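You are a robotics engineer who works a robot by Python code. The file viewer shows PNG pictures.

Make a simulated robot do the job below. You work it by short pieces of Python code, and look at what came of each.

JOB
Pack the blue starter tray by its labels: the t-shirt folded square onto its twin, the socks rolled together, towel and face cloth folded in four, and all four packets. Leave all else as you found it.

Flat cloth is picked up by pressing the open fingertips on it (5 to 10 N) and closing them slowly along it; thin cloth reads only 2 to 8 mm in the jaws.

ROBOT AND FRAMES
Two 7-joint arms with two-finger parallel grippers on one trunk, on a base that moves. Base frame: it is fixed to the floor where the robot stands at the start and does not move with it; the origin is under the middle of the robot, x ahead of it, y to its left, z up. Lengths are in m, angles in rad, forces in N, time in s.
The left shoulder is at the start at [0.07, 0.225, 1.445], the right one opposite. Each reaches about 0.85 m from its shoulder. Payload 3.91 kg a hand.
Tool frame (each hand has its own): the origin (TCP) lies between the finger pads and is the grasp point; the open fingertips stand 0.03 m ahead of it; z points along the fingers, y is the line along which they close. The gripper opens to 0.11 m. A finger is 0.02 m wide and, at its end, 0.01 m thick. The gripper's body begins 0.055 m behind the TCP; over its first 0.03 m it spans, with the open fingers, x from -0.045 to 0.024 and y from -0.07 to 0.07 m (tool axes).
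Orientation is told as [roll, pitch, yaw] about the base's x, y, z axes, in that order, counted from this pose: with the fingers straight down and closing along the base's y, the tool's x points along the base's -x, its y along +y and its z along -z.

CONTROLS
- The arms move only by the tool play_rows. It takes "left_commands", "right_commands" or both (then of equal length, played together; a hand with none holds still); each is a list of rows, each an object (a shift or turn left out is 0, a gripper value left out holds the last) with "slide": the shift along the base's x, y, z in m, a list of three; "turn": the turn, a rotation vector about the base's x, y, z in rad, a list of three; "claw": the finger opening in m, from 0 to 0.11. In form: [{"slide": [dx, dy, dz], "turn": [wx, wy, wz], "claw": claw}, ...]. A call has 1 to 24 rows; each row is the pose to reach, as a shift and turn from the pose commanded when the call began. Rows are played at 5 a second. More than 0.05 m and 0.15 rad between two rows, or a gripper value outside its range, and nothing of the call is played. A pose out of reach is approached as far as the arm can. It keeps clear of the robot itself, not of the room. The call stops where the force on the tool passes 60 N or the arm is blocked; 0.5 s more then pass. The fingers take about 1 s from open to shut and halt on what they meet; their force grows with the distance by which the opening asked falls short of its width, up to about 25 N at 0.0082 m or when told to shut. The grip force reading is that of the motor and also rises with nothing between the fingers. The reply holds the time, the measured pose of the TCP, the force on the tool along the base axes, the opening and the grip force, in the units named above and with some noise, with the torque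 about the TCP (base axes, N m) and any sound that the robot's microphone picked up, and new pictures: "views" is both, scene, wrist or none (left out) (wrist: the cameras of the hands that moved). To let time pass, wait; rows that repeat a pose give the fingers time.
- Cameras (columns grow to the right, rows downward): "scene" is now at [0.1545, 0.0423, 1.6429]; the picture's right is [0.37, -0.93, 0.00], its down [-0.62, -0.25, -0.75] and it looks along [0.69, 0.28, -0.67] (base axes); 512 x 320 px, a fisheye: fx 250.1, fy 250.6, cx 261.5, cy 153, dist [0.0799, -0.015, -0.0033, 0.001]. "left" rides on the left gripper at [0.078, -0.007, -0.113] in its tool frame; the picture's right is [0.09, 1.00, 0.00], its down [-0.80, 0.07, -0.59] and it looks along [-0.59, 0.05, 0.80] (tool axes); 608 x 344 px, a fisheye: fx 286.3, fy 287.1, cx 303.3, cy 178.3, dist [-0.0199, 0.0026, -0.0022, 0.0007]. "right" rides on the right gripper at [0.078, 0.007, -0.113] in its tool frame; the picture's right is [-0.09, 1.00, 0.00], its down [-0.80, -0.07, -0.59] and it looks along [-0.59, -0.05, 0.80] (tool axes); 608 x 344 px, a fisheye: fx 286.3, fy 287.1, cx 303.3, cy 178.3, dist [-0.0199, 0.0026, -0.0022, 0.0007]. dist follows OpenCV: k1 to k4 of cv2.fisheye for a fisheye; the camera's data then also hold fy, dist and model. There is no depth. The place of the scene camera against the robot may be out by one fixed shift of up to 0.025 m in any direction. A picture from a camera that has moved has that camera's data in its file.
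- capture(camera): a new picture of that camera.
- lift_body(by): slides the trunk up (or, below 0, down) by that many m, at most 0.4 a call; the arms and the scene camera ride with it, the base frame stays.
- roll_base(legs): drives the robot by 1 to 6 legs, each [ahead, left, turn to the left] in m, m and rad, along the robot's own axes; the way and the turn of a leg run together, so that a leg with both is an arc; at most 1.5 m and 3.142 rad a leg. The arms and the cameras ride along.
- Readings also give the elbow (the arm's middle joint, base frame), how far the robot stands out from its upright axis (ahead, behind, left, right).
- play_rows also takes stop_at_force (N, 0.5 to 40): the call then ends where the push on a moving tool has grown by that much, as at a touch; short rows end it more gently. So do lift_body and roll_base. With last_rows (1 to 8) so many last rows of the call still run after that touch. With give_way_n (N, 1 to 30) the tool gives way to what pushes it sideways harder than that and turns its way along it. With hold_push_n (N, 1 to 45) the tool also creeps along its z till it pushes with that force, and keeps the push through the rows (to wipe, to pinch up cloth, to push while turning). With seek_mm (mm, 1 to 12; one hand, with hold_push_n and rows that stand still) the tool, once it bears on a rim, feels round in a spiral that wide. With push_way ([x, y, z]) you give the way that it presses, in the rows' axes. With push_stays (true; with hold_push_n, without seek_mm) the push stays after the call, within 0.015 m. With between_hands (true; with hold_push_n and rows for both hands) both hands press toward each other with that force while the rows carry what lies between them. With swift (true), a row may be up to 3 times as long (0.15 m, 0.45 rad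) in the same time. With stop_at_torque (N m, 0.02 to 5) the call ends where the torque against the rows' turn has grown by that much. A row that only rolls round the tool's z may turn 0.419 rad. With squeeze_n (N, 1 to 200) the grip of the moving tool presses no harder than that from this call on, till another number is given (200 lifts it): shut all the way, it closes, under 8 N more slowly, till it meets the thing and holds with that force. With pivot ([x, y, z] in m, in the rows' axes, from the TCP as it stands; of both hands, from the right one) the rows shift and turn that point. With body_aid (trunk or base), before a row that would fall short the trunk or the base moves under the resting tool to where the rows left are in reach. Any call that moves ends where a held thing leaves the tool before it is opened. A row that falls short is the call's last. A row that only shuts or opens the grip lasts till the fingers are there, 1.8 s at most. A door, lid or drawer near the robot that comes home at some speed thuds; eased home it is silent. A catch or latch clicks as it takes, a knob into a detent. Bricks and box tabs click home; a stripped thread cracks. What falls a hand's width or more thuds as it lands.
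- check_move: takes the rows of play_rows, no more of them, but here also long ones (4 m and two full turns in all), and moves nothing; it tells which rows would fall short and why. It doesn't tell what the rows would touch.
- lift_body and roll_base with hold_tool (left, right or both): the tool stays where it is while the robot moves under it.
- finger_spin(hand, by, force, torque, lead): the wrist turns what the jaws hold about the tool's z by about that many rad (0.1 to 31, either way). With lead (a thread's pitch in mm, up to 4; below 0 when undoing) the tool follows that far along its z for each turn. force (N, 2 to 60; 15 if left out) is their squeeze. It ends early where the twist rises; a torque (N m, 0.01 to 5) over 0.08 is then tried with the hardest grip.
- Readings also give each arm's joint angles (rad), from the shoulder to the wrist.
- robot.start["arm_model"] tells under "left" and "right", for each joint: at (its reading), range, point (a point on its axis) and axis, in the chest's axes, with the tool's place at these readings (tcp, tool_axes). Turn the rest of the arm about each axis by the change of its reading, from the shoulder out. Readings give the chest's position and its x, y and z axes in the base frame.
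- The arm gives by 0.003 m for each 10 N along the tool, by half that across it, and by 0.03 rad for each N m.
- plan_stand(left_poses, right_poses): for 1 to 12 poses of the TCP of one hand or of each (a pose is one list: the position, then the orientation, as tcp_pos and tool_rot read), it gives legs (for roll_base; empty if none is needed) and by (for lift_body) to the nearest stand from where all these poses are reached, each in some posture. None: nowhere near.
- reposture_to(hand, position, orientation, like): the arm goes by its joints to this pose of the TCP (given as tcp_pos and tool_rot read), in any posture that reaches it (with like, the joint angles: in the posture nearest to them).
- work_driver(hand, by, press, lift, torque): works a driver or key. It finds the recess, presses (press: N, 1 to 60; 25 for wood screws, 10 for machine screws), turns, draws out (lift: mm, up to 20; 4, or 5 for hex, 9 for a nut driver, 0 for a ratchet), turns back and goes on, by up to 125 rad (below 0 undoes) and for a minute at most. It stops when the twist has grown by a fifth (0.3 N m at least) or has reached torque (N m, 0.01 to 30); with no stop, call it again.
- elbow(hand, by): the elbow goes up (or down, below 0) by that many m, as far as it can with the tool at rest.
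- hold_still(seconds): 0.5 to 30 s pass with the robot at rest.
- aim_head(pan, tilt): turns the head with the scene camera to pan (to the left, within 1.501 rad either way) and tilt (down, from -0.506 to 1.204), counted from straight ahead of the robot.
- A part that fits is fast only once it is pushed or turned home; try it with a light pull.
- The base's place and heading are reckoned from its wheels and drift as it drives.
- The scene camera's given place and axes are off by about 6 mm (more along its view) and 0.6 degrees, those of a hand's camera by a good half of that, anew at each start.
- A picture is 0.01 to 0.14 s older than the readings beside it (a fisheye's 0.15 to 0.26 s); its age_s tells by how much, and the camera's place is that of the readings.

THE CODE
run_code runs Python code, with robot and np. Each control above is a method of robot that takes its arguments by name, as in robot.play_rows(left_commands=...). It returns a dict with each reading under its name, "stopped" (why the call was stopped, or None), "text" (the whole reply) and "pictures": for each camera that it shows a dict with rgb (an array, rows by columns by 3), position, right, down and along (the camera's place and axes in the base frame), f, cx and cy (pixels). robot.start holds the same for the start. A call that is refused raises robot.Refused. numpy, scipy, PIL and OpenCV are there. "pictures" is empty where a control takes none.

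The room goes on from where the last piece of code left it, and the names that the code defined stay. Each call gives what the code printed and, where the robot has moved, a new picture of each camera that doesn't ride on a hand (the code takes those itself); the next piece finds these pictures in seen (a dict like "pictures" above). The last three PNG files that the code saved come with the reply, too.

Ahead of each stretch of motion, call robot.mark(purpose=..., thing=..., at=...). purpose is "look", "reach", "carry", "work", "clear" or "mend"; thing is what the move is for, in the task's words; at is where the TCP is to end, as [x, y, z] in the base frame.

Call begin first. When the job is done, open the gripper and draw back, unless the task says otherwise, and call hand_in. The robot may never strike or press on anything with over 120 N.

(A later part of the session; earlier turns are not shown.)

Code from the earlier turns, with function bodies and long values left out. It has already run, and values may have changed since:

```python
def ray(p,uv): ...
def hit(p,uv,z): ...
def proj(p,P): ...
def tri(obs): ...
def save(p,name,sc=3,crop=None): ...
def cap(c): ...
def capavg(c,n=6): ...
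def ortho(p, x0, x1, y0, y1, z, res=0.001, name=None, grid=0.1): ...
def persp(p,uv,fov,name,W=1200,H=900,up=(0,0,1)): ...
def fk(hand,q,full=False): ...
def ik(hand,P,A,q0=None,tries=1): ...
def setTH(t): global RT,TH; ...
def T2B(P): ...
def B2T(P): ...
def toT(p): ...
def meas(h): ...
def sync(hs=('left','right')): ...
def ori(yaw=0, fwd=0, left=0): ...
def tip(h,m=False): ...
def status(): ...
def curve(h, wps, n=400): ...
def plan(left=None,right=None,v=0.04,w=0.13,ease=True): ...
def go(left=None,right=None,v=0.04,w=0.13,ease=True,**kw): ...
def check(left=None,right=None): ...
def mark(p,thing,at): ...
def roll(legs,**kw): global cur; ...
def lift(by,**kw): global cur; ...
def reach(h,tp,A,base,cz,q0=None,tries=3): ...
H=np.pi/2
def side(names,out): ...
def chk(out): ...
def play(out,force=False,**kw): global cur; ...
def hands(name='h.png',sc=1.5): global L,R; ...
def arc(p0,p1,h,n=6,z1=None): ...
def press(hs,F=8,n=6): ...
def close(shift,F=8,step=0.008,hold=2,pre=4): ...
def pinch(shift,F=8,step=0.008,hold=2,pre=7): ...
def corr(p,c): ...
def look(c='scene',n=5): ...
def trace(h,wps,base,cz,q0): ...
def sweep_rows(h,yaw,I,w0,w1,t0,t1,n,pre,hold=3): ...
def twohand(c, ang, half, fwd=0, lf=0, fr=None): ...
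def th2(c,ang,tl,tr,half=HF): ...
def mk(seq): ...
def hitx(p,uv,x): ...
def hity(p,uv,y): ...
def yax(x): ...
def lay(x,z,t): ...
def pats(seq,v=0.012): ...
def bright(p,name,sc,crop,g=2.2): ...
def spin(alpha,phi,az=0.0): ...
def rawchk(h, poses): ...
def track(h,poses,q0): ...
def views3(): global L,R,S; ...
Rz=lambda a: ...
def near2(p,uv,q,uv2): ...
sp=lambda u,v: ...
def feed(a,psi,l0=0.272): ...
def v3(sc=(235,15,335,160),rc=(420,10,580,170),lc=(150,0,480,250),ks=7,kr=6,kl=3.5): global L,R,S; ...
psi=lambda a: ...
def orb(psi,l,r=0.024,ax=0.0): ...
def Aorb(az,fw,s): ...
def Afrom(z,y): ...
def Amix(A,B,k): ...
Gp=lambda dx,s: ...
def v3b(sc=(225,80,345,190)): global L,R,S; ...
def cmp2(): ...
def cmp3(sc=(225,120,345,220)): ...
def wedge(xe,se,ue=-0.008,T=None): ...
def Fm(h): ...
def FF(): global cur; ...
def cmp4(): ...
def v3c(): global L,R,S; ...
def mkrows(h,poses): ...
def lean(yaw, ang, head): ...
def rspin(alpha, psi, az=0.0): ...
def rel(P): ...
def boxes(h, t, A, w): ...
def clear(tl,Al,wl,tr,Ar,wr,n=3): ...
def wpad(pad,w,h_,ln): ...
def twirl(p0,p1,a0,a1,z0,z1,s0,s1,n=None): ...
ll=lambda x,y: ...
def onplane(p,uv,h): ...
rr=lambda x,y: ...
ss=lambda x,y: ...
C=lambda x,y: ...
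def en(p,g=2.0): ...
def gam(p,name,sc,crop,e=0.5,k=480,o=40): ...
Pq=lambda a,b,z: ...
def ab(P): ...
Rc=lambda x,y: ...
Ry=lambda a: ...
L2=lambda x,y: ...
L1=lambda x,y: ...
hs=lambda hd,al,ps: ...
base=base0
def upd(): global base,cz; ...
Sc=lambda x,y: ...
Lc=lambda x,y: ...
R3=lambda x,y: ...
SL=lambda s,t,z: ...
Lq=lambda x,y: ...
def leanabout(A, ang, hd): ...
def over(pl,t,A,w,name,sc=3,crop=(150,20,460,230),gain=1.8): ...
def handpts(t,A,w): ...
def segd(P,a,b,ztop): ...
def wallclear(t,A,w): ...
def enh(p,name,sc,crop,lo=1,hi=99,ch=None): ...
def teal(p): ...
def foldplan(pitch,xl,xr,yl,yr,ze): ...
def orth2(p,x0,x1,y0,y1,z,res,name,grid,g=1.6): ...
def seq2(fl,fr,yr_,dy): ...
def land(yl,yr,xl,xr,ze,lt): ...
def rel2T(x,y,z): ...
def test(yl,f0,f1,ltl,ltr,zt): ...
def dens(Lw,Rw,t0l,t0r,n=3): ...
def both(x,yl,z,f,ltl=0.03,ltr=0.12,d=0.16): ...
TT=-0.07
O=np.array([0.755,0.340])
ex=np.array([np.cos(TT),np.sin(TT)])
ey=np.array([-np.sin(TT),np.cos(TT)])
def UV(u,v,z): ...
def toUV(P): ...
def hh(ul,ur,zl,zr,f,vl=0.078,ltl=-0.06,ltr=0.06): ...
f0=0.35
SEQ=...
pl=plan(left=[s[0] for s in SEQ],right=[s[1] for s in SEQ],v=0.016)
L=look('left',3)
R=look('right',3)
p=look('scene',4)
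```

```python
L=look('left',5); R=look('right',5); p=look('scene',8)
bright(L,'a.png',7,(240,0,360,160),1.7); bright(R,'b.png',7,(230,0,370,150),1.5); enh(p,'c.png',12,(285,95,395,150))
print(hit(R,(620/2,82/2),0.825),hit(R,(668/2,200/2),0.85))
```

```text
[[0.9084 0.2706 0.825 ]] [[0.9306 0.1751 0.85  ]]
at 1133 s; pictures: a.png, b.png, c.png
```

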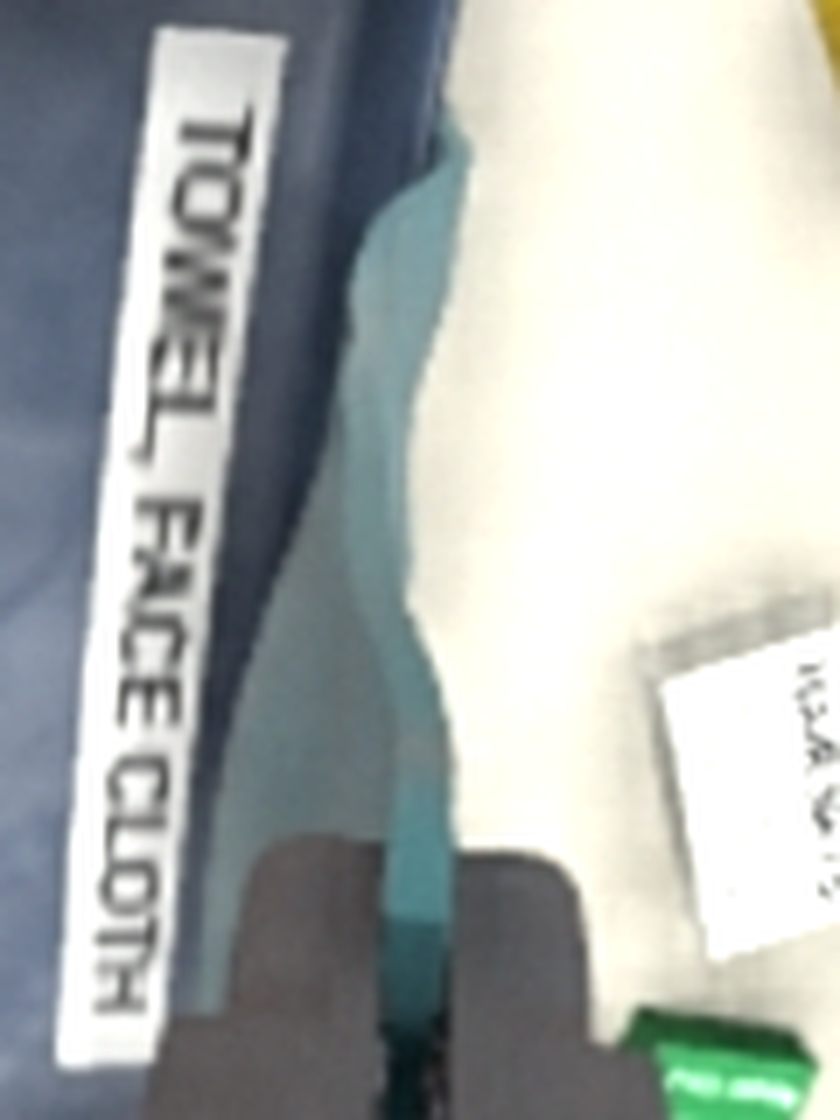

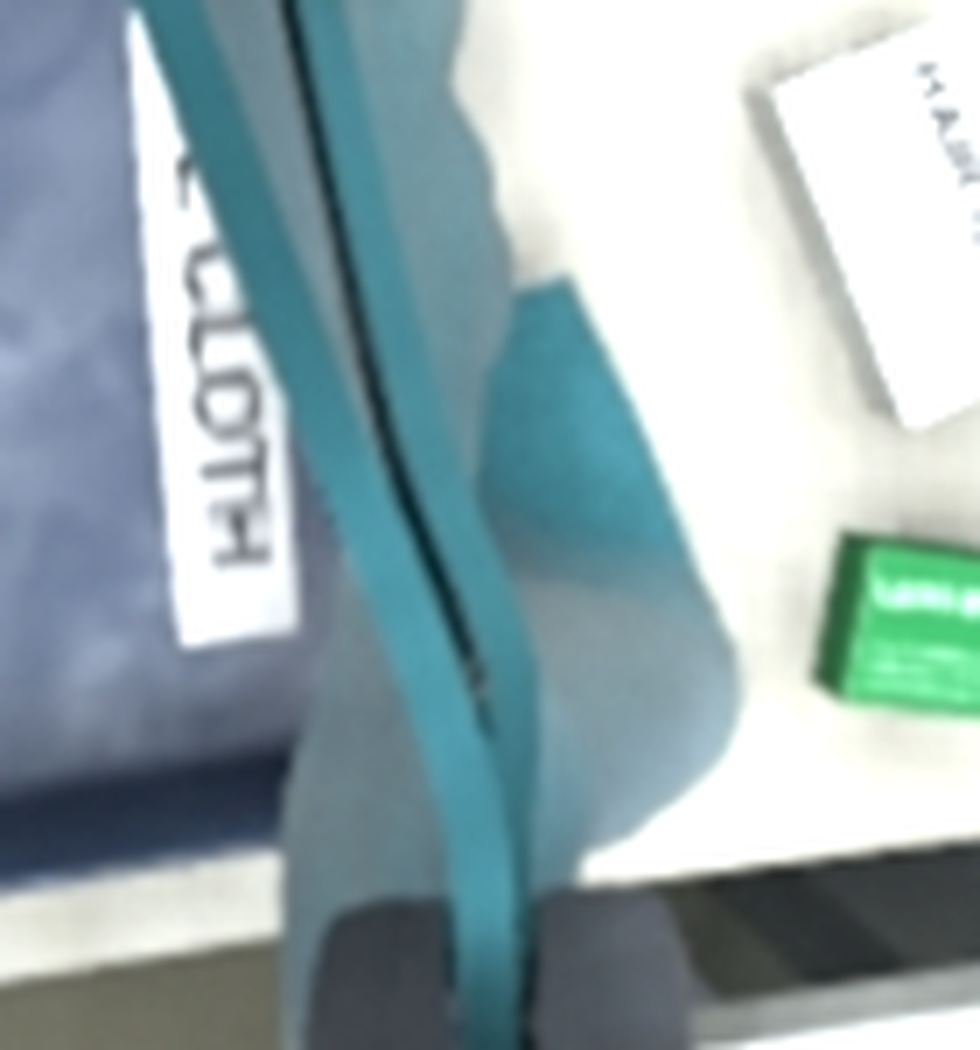

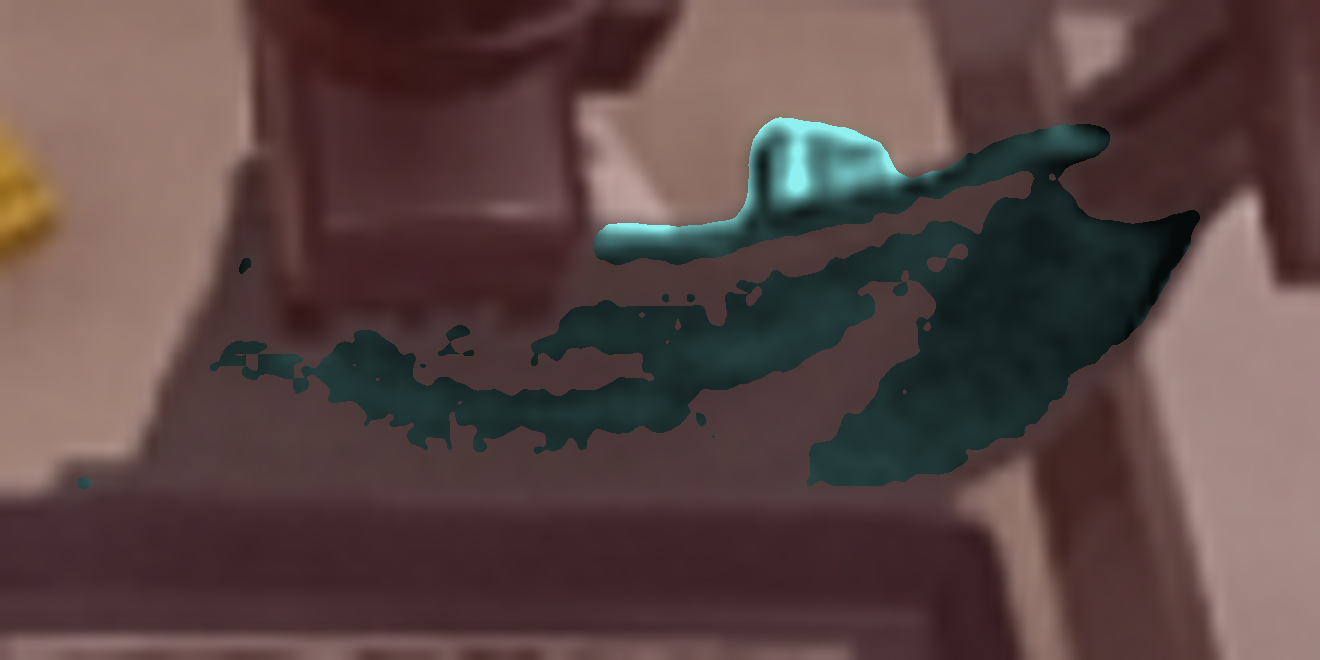

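```python
mark('mend','towel',np.array([0.80,1.25,1.27]))
s=hh(0.06,0.06,1.18,1.18,0.2,ltl=-0.05)
go(left=[s[0]],right=[s[1]],v=0.02)
lift(0.085); upd(); sync(); status()
robot.hold_still(seconds=0.6)
L=look('left',3); R=look('right',3); p=look('scene',4)
bright(L,'b.png',2,None,1.4); bright(R,'c.png',2,None,1.3); bright(p,'a.png',6,(240,60,440,220),1.8)
```

```text
left tip [0.8205 0.4172 1.2131] z [ 0.2  -0.05 -0.98] y [ 0.98 -0.06  0.2 ] w 0.0031 gf 25.2 F [-2.8  1.   1.3] elb [0.67 0.71 1.56] q [ 2.   -0.17 -1.91  1.34 -1.2   0.3   1.52]
right tip [0.8083 0.2459 1.2131] z [ 0.2   0.05 -0.98] y [ 0.98 -0.08  0.2 ] w 0.0047 gf 16.2 F [-2.1 -0.2 -0.1] elb [0.5  0.07 1.52] q [ 2.1   1.1  -2.03  1.91 -1.32  0.13 -2.34]
base [0.324 0.567] -0.056 chest z 1.4455 t 1135.9 stopped None
EXTRA ['right hand out of reach, approached as far as the arm can: row 1']
at 1138 s; pictures: scene, b.png, c.png, a.png
```

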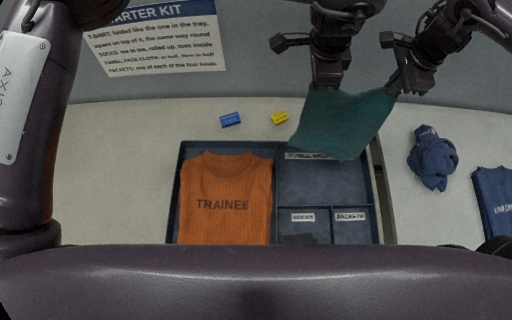

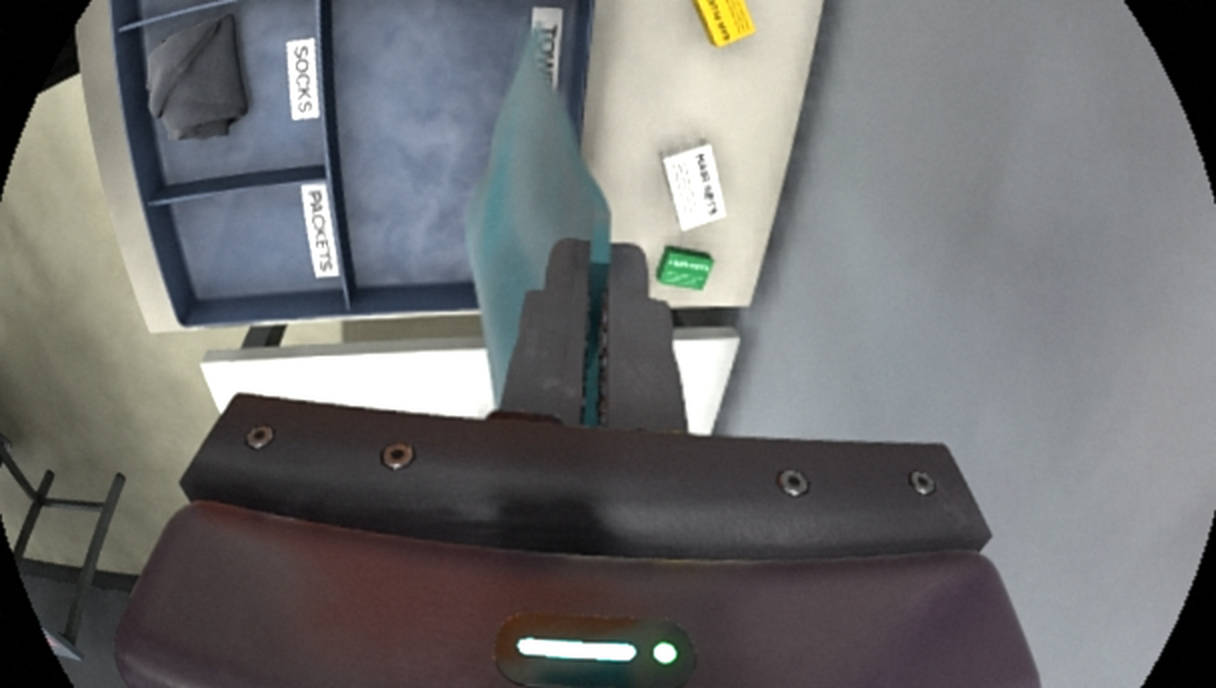

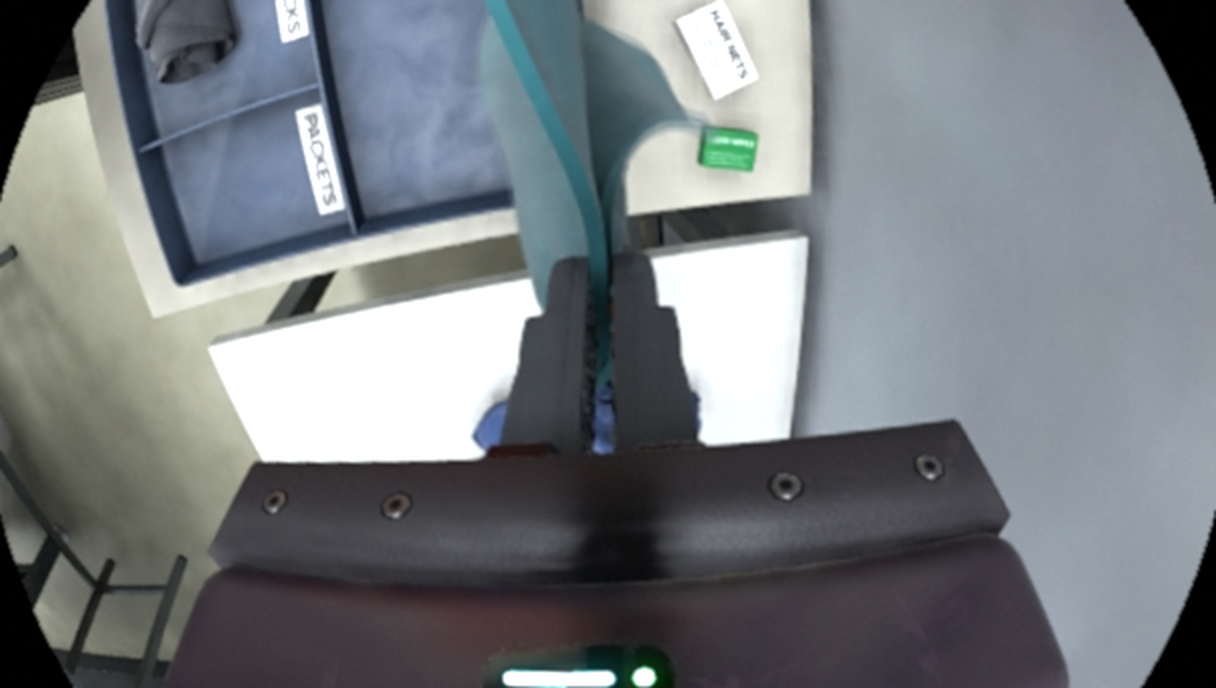

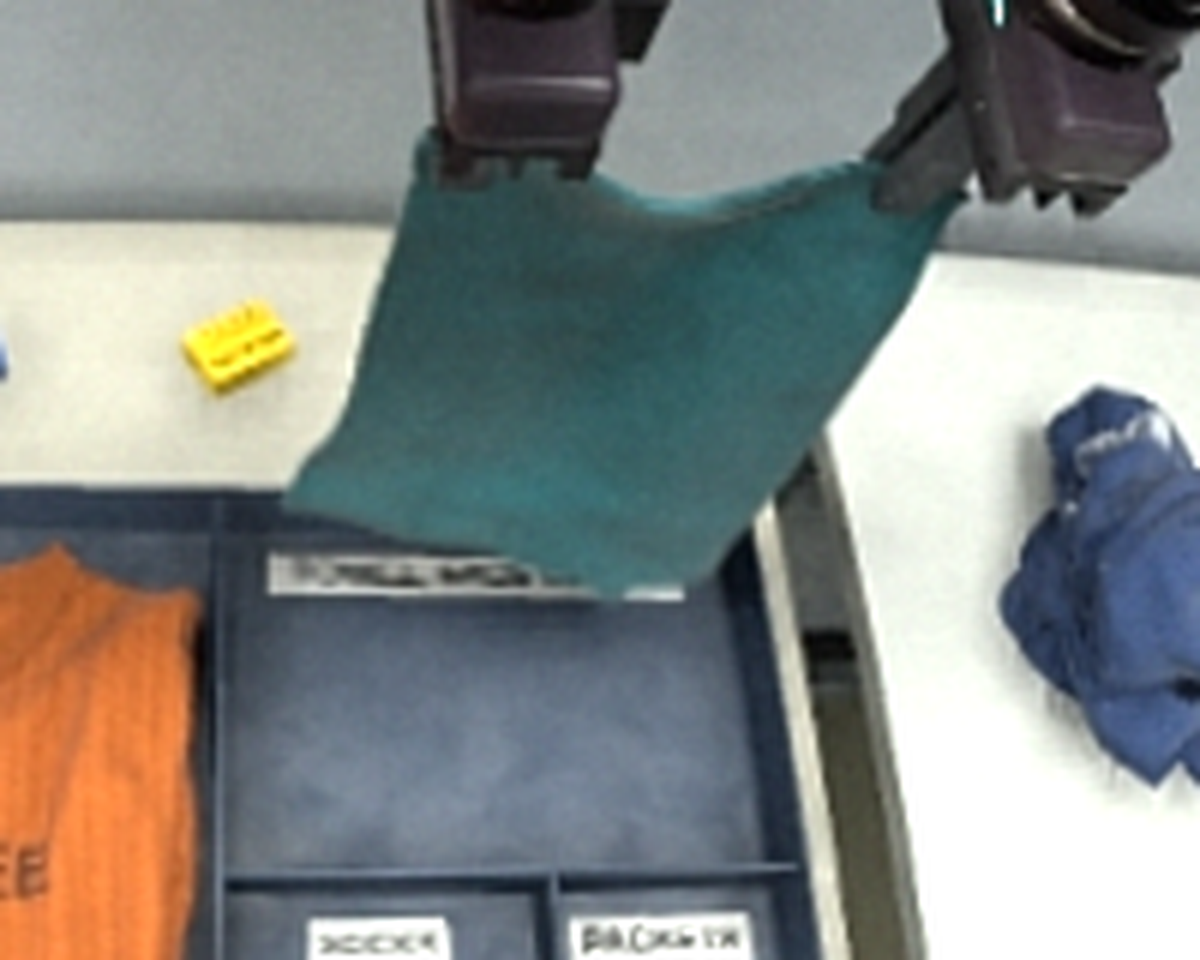

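```python
th=base[2]
Al=ori(3*H+th,0.25,-0.05); Ar=ori(3*H+th,0.25,0.05)
pl=plan(left=[(rel2T(0.51,-0.10,1.26),Al,None),(rel2T(0.54,0.12,1.26),Al,None)],right=[(rel2T(0.51,-0.275,1.26),Ar,None),(rel2T(0.54,-0.055,1.26),Ar,None)],v=0.025)
print(len(pl['left']),chk(pl)); play(pl)
roll([[-0.01,0.57,0]]); upd(); sync(); status()
robot.hold_still(seconds=0.6)
L=look('left',3); R=look('right',3); p=look('scene',4)
bright(L,'b.png',2,None,1.2); bright(R,'c.png',2,None,1.2); bright(p,'a.png',3,None,1.5)
```

```text
12 every row is in reach
left tip [0.8934 1.2312 1.2606] z [ 0.24 -0.05 -0.97] y [ 0.97 -0.05  0.25] w 0.0031 gf 25.1 F [-1.5  1.8  1.2] elb [0.66 1.49 1.6 ] q [ 2.2   0.52 -2.05  1.79 -1.18  0.26  1.25]
right tip [0.8831 1.0563 1.2605] z [ 0.24  0.05 -0.97] y [ 0.97 -0.07  0.24] w 0.0047 gf 16.3 F [-1.2  0.3 -0.1] elb [0.65 0.81 1.59] q [ 2.12  0.4  -1.95  1.71 -1.22  0.26 -1.82]
base [0.353 1.149] -0.058 chest z 1.4455 t 1147.6 stopped None
at 1149 s; pictures: scene, b.png, c.png, a.png
```

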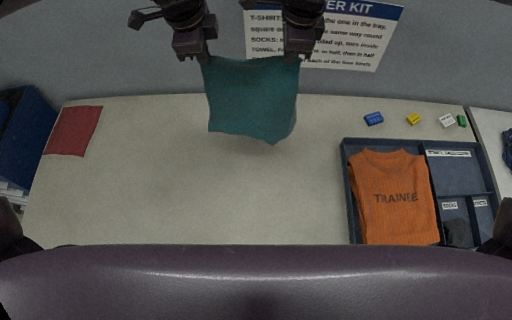

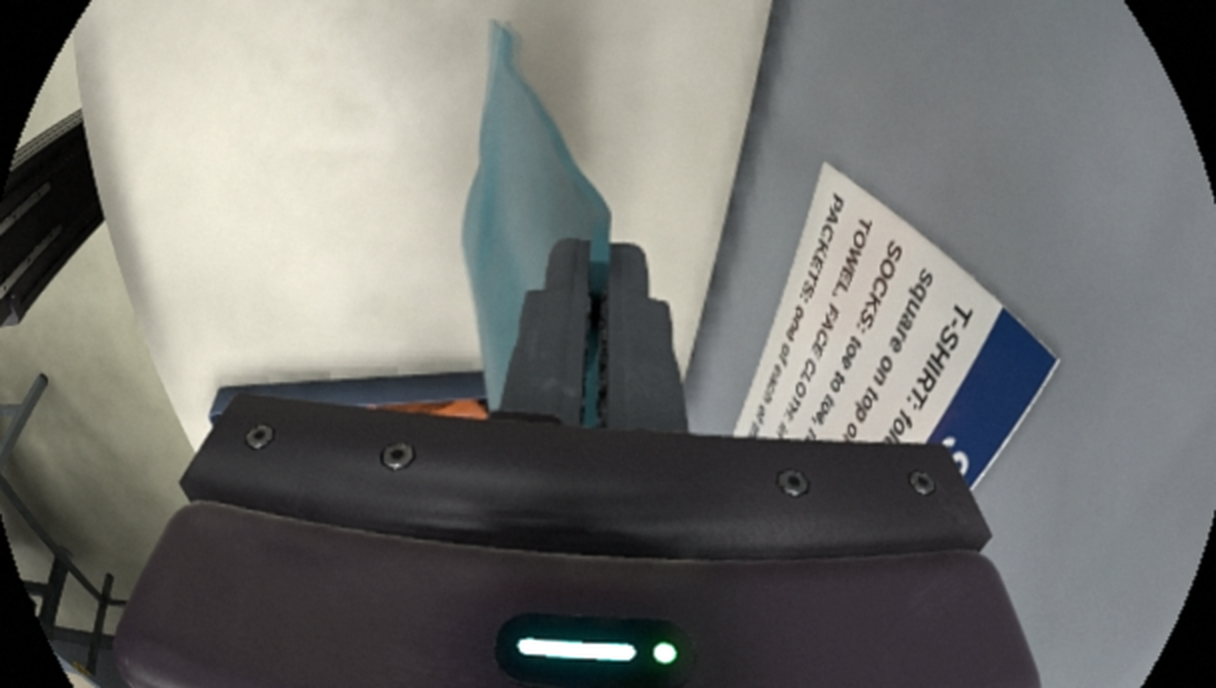

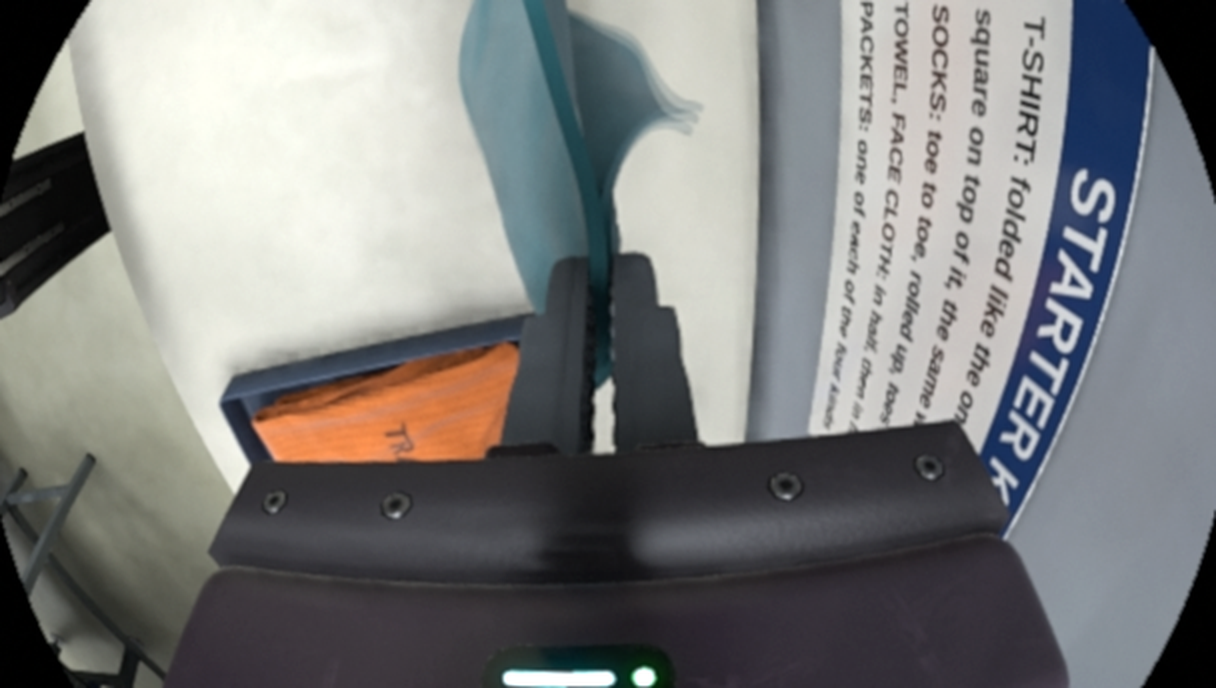

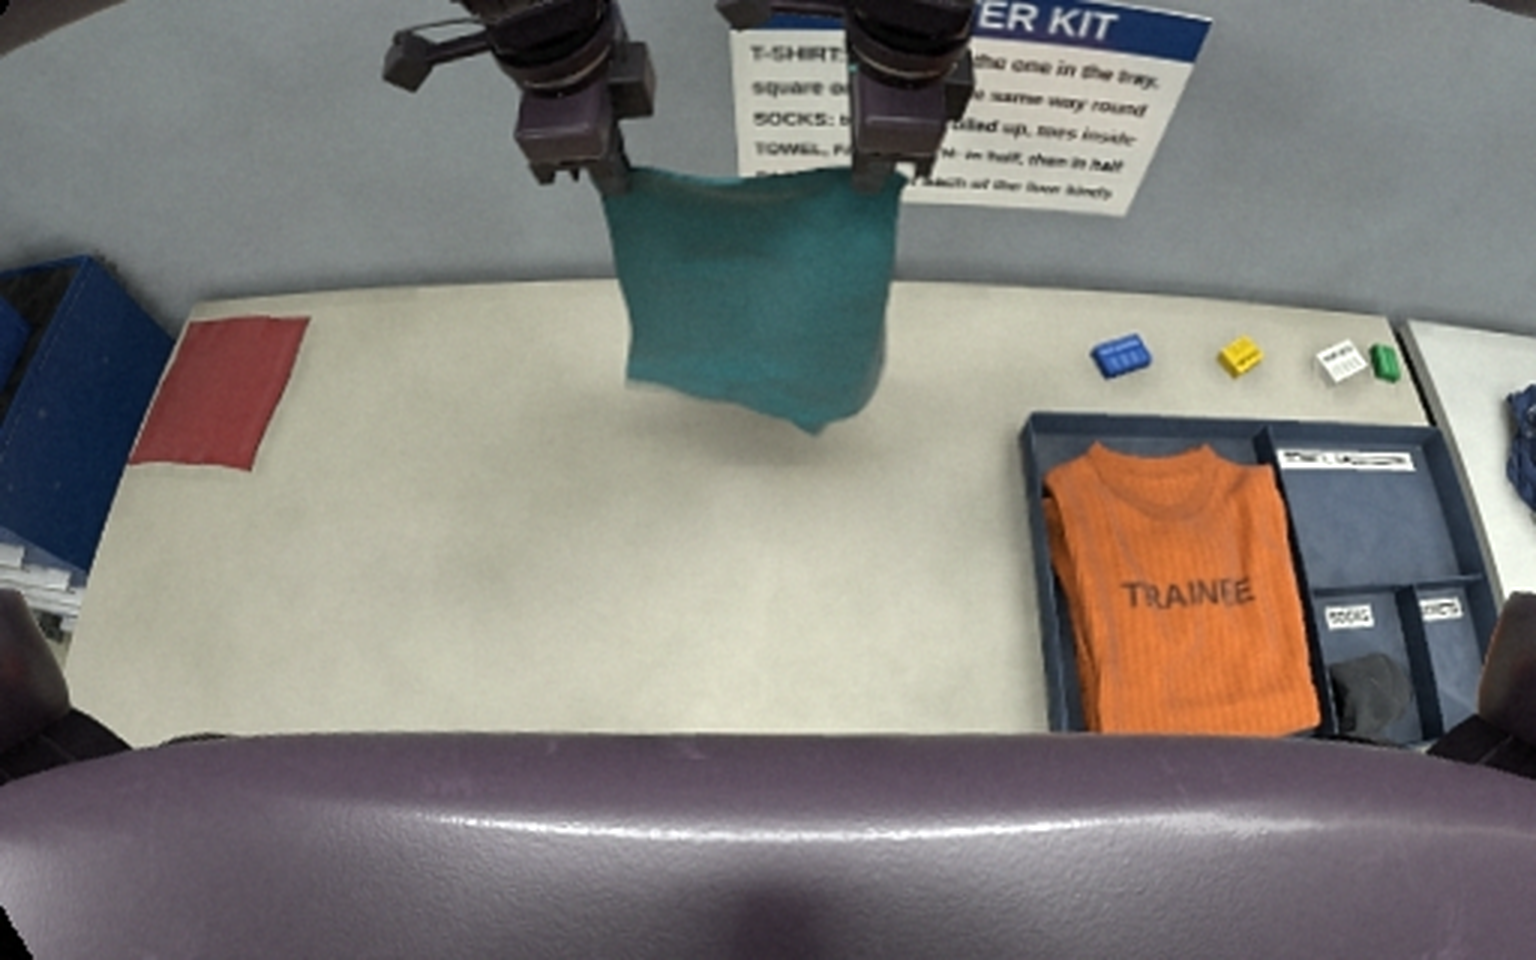

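```python
def bt(x,yl,z,f,d=0.178):
    return (np.array([x,yl,z]),ori(3*H-0.05,f,-0.05),None),(np.array([x-0.009,yl-d,z]),ori(3*H-0.05,f,0.05),None)
s=bt(0.945,1.33,1.26,0.3)
go(left=[s[0]],right=[s[1]],v=0.022)
lift(-0.10); upd(); sync(); status()
W=[bt(0.88,1.315,1.11,0.3),bt(0.79,1.29,1.04,0.3),bt(0.70,1.265,0.94,0.25),bt(0.64,1.25,0.87,0.2)]
pl=plan(left=[w_[0] for w_ in W],right=[w_[1] for w_ in W],v=0.024); print(len(pl['left']),chk(pl))
play(pl); status()
L=look('left',3); R=look('right',3); p=look('scene',4)
bright(L,'b.png',2,None,1.4); bright(R,'c.png',2,None,1.2); orth2(p,0.55,1.1,0.9,1.45,0.83,0.0006,'a.png',0.05,1.6)
```

```text
left tip [0.9429 1.3325 1.1611] z [ 0.29 -0.05 -0.95] y [ 0.95 -0.04  0.3 ] w 0.0031 gf 24.8 F [-2.5  0.7  0.6] elb [0.64 1.54 1.48] q [ 2.22  0.7  -2.17  1.7  -1.15  0.23  0.98]
right tip [0.9346 1.155  1.1617] z [ 0.3   0.05 -0.95] y [ 0.95 -0.06  0.29] w 0.0047 gf 15.5 F [-1.1 -0.8 -0.9] elb [0.67 0.91 1.48] q [ 2.06  0.06 -1.95  1.34 -1.18  0.28 -1.83]
base [0.353 1.15 ] -0.058 chest z 1.3446 t 1156.4 stopped None
19 every row is in reach
left tip [0.6409 1.2487 0.8697] z [ 0.2  -0.05 -0.98] y [ 0.98 -0.05  0.2 ] w 0.0031 gf 25.0 F [-0.4  0.5  1. ] elb [0.69 1.51 1.29] q [ 1.39  0.59 -2.22  2.21 -0.95 -0.75  1.48]
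right tip [0.632  1.0702 0.8693] z [ 0.2   0.05 -0.98] y [ 0.98 -0.05  0.2 ] w 0.0047 gf 16.5 F [-1.5  0.4  1.2] elb [0.69 0.84 1.31] q [ 1.49  0.27 -2.28  2.13 -0.92 -0.64 -1.42]
base [0.353 1.15 ] -0.058 chest z 1.3465 t 1161.5 stopped None
EXTRA ["left joints allow a turn about the tool's z of: [4.712, -1.745]", "right joints allow a turn about the tool's z of: [4.887, -1.745]"]
at 1162 s; pictures: scene, b.png, c.png, a.png
```

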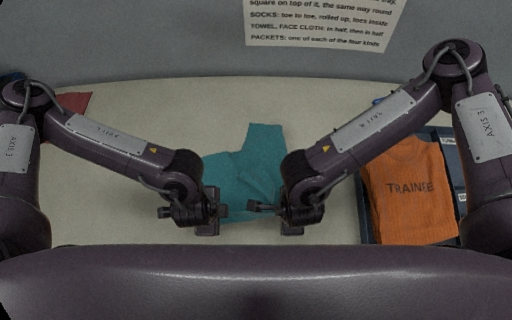

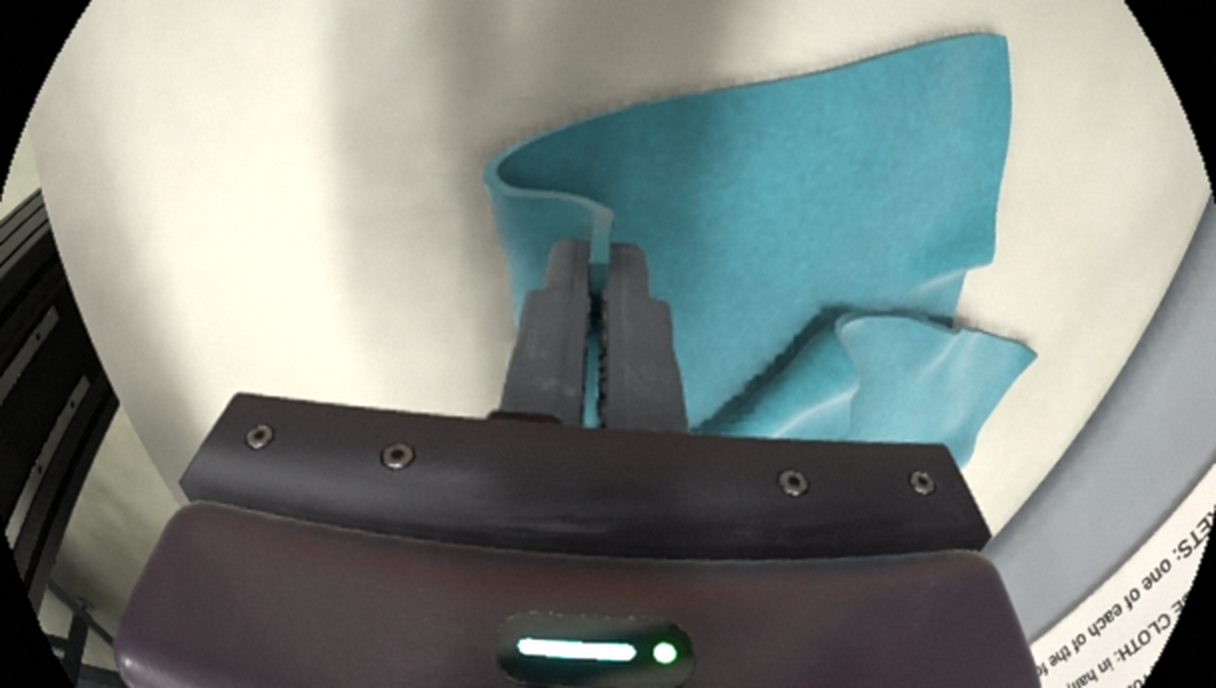

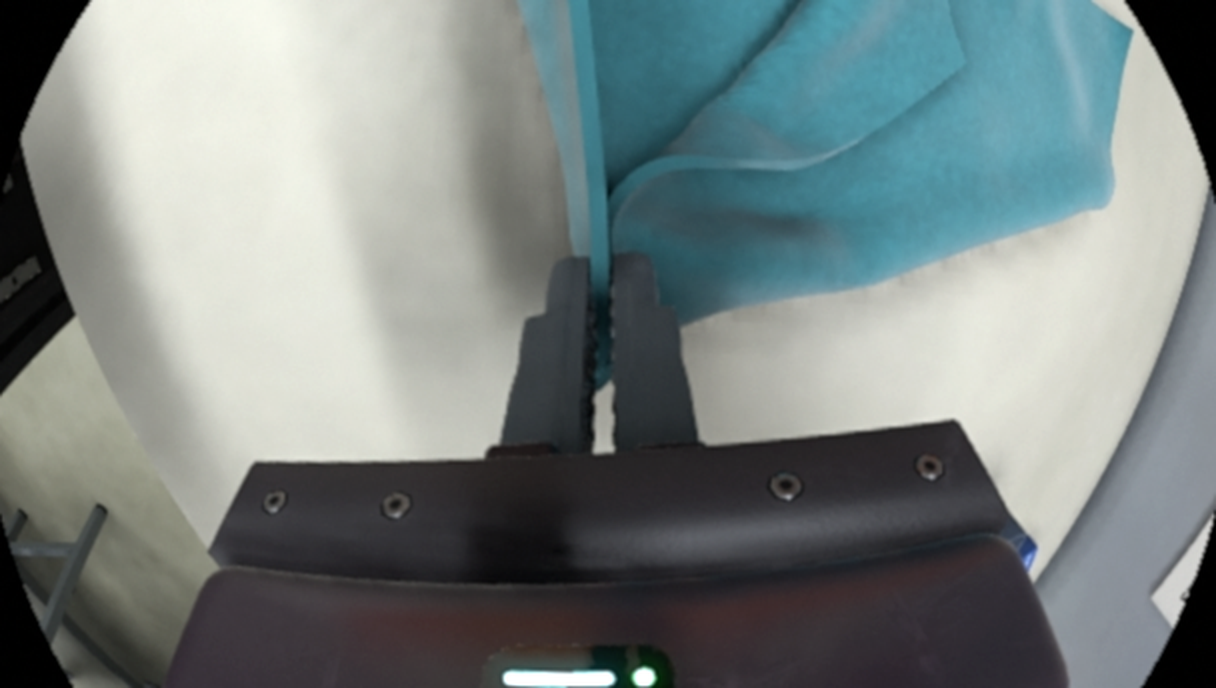

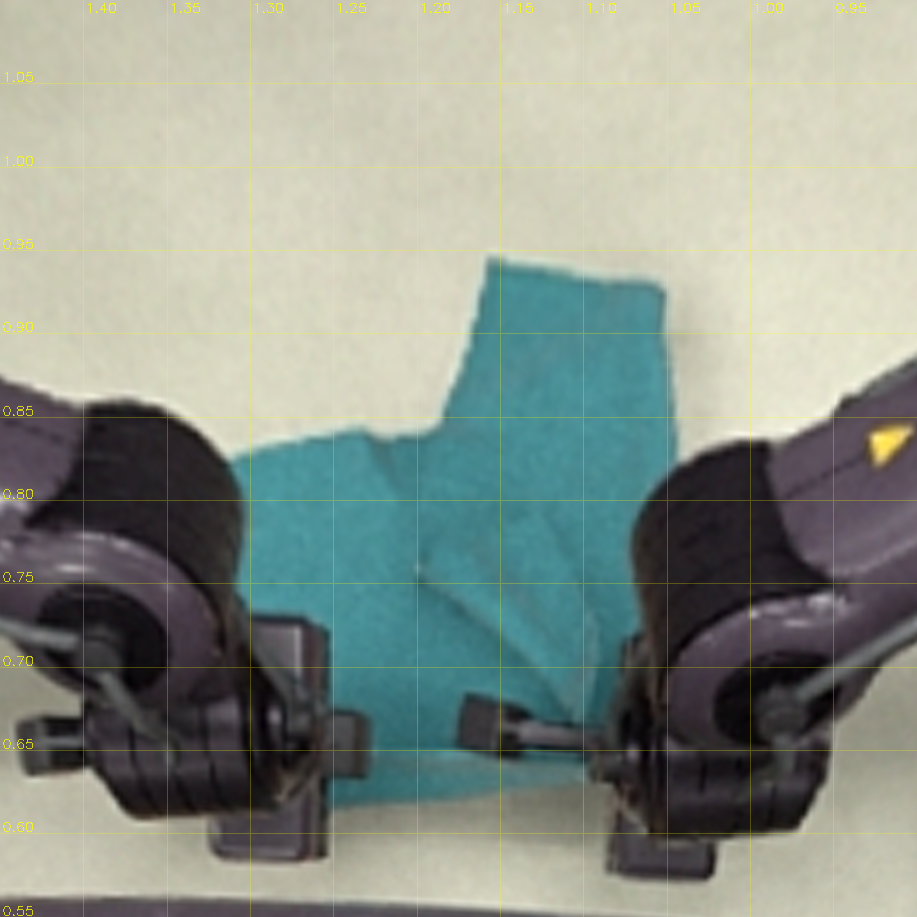

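```python
status()
import inspect
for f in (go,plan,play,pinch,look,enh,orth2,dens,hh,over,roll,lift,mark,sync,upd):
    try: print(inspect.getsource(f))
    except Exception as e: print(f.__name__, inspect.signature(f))
ps=look('scene',3); pl_=look('left',3); pr_=look('right',3)
enh(ps,'s.png',2); enh(pl_,'l.png',2); enh(pr_,'r.png',2)
```

```text
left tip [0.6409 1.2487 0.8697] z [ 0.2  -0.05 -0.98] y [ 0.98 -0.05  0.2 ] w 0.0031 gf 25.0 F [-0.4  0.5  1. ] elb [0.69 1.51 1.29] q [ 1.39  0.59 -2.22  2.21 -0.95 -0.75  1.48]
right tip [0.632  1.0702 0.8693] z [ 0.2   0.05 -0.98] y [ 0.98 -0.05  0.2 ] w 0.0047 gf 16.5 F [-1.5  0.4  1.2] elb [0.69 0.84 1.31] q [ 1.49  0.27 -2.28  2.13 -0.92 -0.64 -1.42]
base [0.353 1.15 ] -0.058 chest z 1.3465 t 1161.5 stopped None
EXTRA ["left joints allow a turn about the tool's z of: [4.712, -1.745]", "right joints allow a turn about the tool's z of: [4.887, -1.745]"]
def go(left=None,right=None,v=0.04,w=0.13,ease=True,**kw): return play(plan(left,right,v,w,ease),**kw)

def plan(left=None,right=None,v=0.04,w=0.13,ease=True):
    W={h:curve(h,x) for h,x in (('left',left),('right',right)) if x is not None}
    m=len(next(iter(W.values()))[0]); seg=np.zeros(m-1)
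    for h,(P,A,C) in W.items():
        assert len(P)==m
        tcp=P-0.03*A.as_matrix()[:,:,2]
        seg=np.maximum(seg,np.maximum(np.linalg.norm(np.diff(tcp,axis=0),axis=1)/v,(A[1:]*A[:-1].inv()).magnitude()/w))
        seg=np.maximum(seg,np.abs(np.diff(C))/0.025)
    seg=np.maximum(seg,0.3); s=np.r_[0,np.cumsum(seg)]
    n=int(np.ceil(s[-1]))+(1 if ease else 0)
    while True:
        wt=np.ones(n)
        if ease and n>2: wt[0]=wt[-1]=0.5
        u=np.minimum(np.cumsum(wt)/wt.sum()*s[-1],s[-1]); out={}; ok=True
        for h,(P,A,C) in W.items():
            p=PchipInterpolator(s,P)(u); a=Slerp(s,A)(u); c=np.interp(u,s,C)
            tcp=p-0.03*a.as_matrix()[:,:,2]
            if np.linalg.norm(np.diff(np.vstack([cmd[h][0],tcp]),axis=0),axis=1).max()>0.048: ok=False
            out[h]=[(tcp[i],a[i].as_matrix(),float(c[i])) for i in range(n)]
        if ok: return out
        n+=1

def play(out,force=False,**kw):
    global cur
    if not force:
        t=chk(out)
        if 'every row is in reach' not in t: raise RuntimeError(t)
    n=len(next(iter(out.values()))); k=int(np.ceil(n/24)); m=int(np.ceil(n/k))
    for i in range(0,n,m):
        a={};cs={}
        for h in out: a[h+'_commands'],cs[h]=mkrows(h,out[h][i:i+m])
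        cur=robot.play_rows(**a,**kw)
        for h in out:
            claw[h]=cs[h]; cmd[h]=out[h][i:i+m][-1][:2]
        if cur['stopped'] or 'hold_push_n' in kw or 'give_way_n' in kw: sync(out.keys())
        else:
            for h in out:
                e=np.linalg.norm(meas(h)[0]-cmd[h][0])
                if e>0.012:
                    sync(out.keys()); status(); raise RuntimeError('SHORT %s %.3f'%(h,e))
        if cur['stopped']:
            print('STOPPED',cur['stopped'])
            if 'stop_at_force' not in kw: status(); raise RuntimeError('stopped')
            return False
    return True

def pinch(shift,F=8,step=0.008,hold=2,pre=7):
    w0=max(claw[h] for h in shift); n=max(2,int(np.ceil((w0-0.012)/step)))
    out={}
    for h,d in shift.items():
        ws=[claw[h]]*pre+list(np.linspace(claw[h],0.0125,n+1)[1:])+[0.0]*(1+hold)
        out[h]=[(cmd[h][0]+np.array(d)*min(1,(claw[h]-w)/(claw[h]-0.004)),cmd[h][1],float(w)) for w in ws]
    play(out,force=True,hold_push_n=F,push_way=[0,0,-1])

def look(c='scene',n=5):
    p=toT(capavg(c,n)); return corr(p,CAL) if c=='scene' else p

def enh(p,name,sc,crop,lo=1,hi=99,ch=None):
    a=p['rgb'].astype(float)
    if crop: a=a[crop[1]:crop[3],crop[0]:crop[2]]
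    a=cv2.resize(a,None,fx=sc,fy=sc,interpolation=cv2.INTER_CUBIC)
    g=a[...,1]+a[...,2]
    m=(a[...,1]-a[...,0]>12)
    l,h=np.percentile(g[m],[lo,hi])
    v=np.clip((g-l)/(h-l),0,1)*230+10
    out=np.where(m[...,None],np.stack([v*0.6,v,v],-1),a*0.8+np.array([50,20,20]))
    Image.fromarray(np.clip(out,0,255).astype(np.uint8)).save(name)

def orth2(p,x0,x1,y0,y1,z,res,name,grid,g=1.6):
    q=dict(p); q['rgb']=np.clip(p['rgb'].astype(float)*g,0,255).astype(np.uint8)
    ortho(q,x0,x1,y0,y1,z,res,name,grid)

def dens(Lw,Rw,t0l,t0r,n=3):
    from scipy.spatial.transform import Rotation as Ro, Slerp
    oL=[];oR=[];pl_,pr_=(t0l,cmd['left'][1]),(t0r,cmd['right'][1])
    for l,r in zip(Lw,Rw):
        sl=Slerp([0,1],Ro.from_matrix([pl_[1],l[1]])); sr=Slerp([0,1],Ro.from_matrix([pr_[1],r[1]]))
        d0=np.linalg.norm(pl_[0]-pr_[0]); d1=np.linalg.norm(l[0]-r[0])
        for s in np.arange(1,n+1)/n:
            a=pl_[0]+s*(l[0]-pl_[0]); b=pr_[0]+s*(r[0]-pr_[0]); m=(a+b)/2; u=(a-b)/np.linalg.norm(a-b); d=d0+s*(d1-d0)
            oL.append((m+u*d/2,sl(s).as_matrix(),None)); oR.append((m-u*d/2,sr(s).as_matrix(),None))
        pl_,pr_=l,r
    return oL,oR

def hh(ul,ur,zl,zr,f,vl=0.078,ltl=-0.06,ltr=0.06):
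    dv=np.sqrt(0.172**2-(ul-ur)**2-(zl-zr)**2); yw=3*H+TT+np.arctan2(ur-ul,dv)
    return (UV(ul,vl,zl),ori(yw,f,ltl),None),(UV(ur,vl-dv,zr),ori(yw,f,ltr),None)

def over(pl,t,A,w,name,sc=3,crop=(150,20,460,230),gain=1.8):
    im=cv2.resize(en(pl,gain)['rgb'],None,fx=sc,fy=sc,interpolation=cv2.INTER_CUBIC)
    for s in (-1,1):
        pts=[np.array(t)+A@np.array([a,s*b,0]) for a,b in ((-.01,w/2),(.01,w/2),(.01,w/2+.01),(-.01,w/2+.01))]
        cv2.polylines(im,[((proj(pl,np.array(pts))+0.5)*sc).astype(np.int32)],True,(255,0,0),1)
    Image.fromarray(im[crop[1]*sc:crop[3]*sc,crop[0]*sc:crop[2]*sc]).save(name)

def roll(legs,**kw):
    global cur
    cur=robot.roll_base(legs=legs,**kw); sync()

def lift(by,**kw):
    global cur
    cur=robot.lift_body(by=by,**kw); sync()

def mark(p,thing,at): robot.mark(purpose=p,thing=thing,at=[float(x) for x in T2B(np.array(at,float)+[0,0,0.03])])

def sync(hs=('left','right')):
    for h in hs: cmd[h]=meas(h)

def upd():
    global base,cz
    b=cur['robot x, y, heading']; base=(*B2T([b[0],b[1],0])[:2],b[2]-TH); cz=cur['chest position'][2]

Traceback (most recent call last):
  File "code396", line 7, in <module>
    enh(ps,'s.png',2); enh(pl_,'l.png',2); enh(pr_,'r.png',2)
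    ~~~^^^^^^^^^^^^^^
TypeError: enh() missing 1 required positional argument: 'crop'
at 1162 s; pictures: none, as the robot has not moved
```

```python
enh(ps,'s.png',2,None); enh(pl_,'l.png',2,None); enh(pr_,'r.png',2,None)
```

```text
at 1162 s; pictures: s.png, l.png, r.png
```

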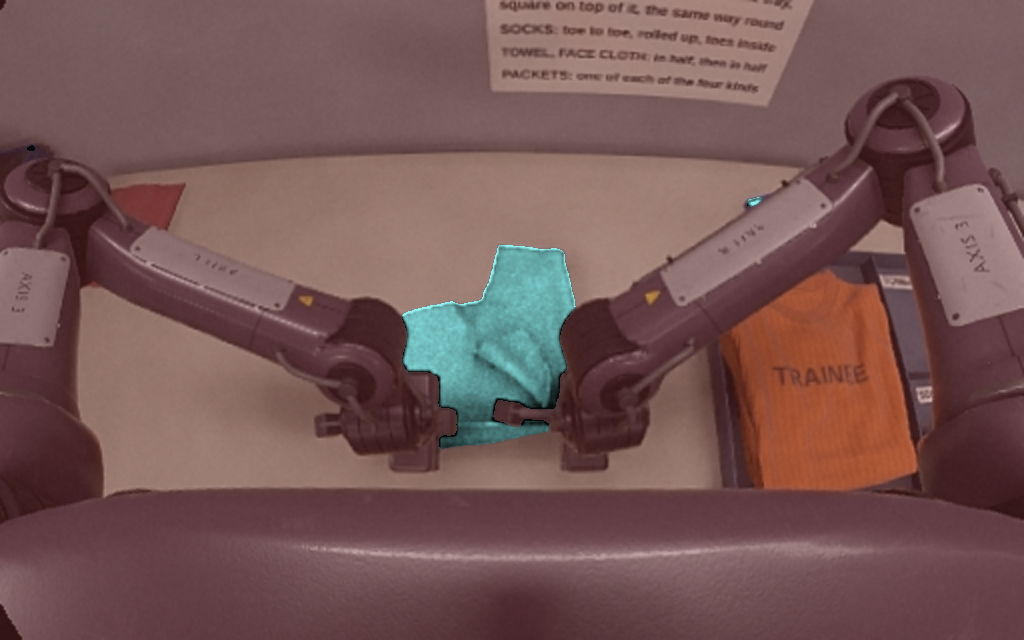

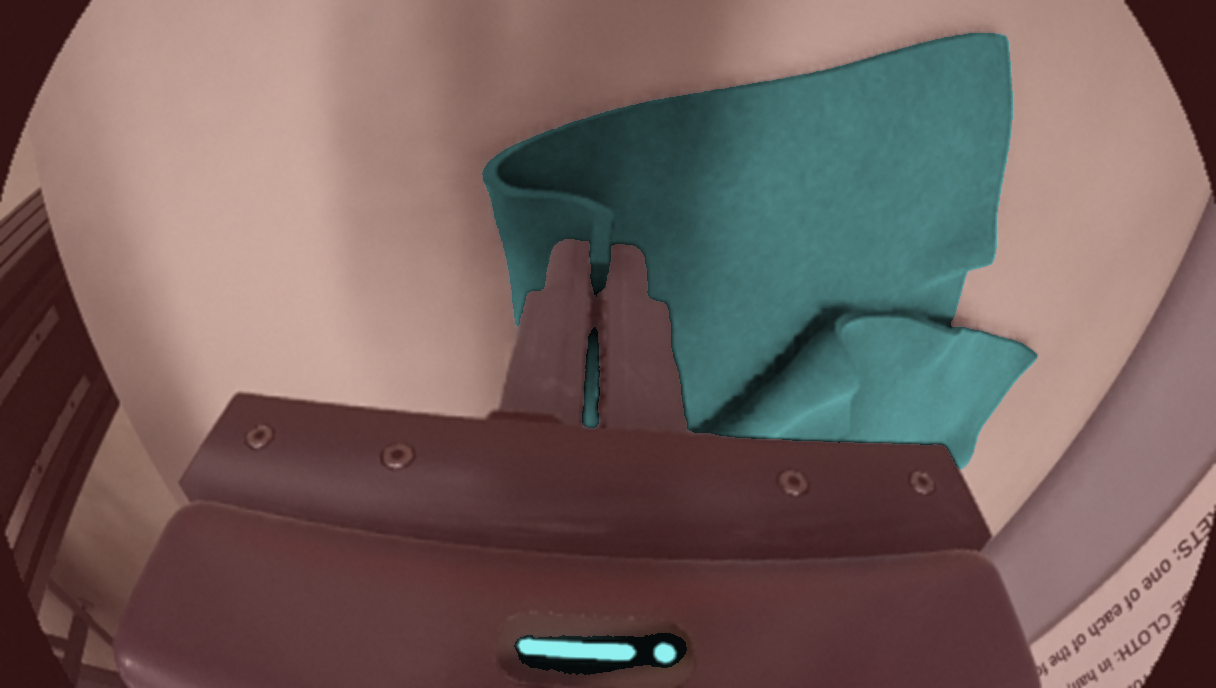

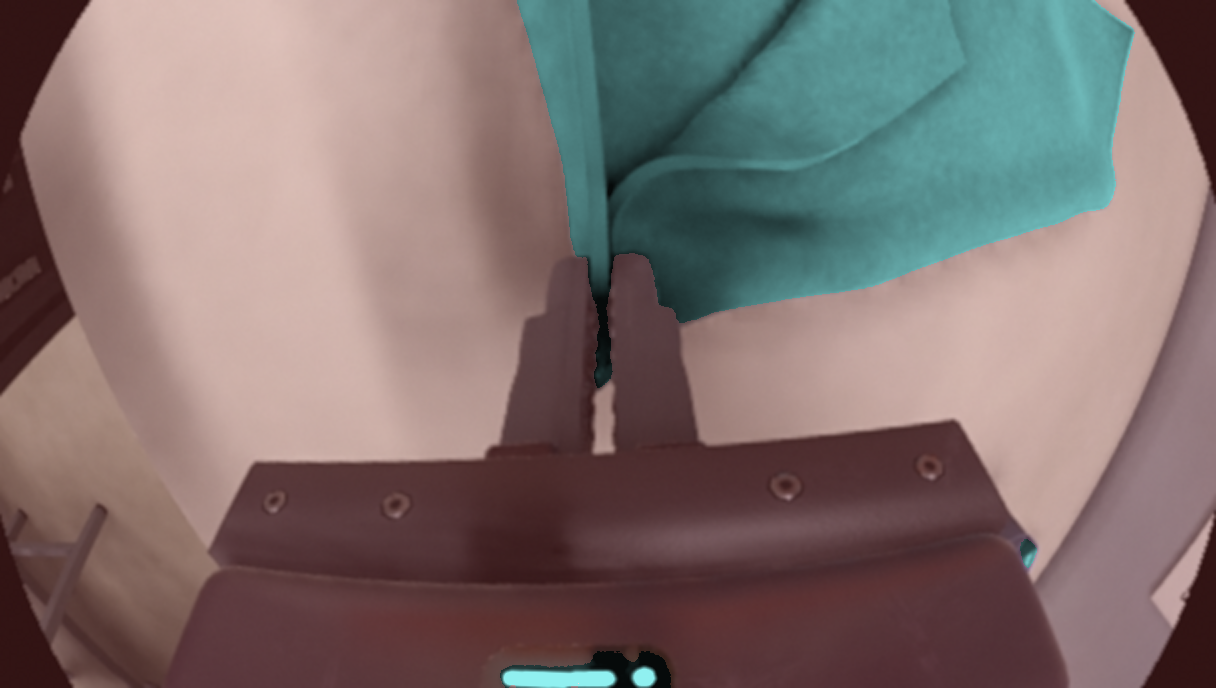

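```python
orth2(ps,0.5,1.05,0.9,1.45,0.825,0.0007,'o.png',0.05)
orth2(pr_,0.5,1.05,0.9,1.45,0.825,0.0007,'o2.png',0.05)
orth2(pl_,0.5,1.05,0.9,1.45,0.825,0.0007,'o3.png',0.05)
```

```text
at 1162 s; pictures: o.png, o2.png, o3.png
```

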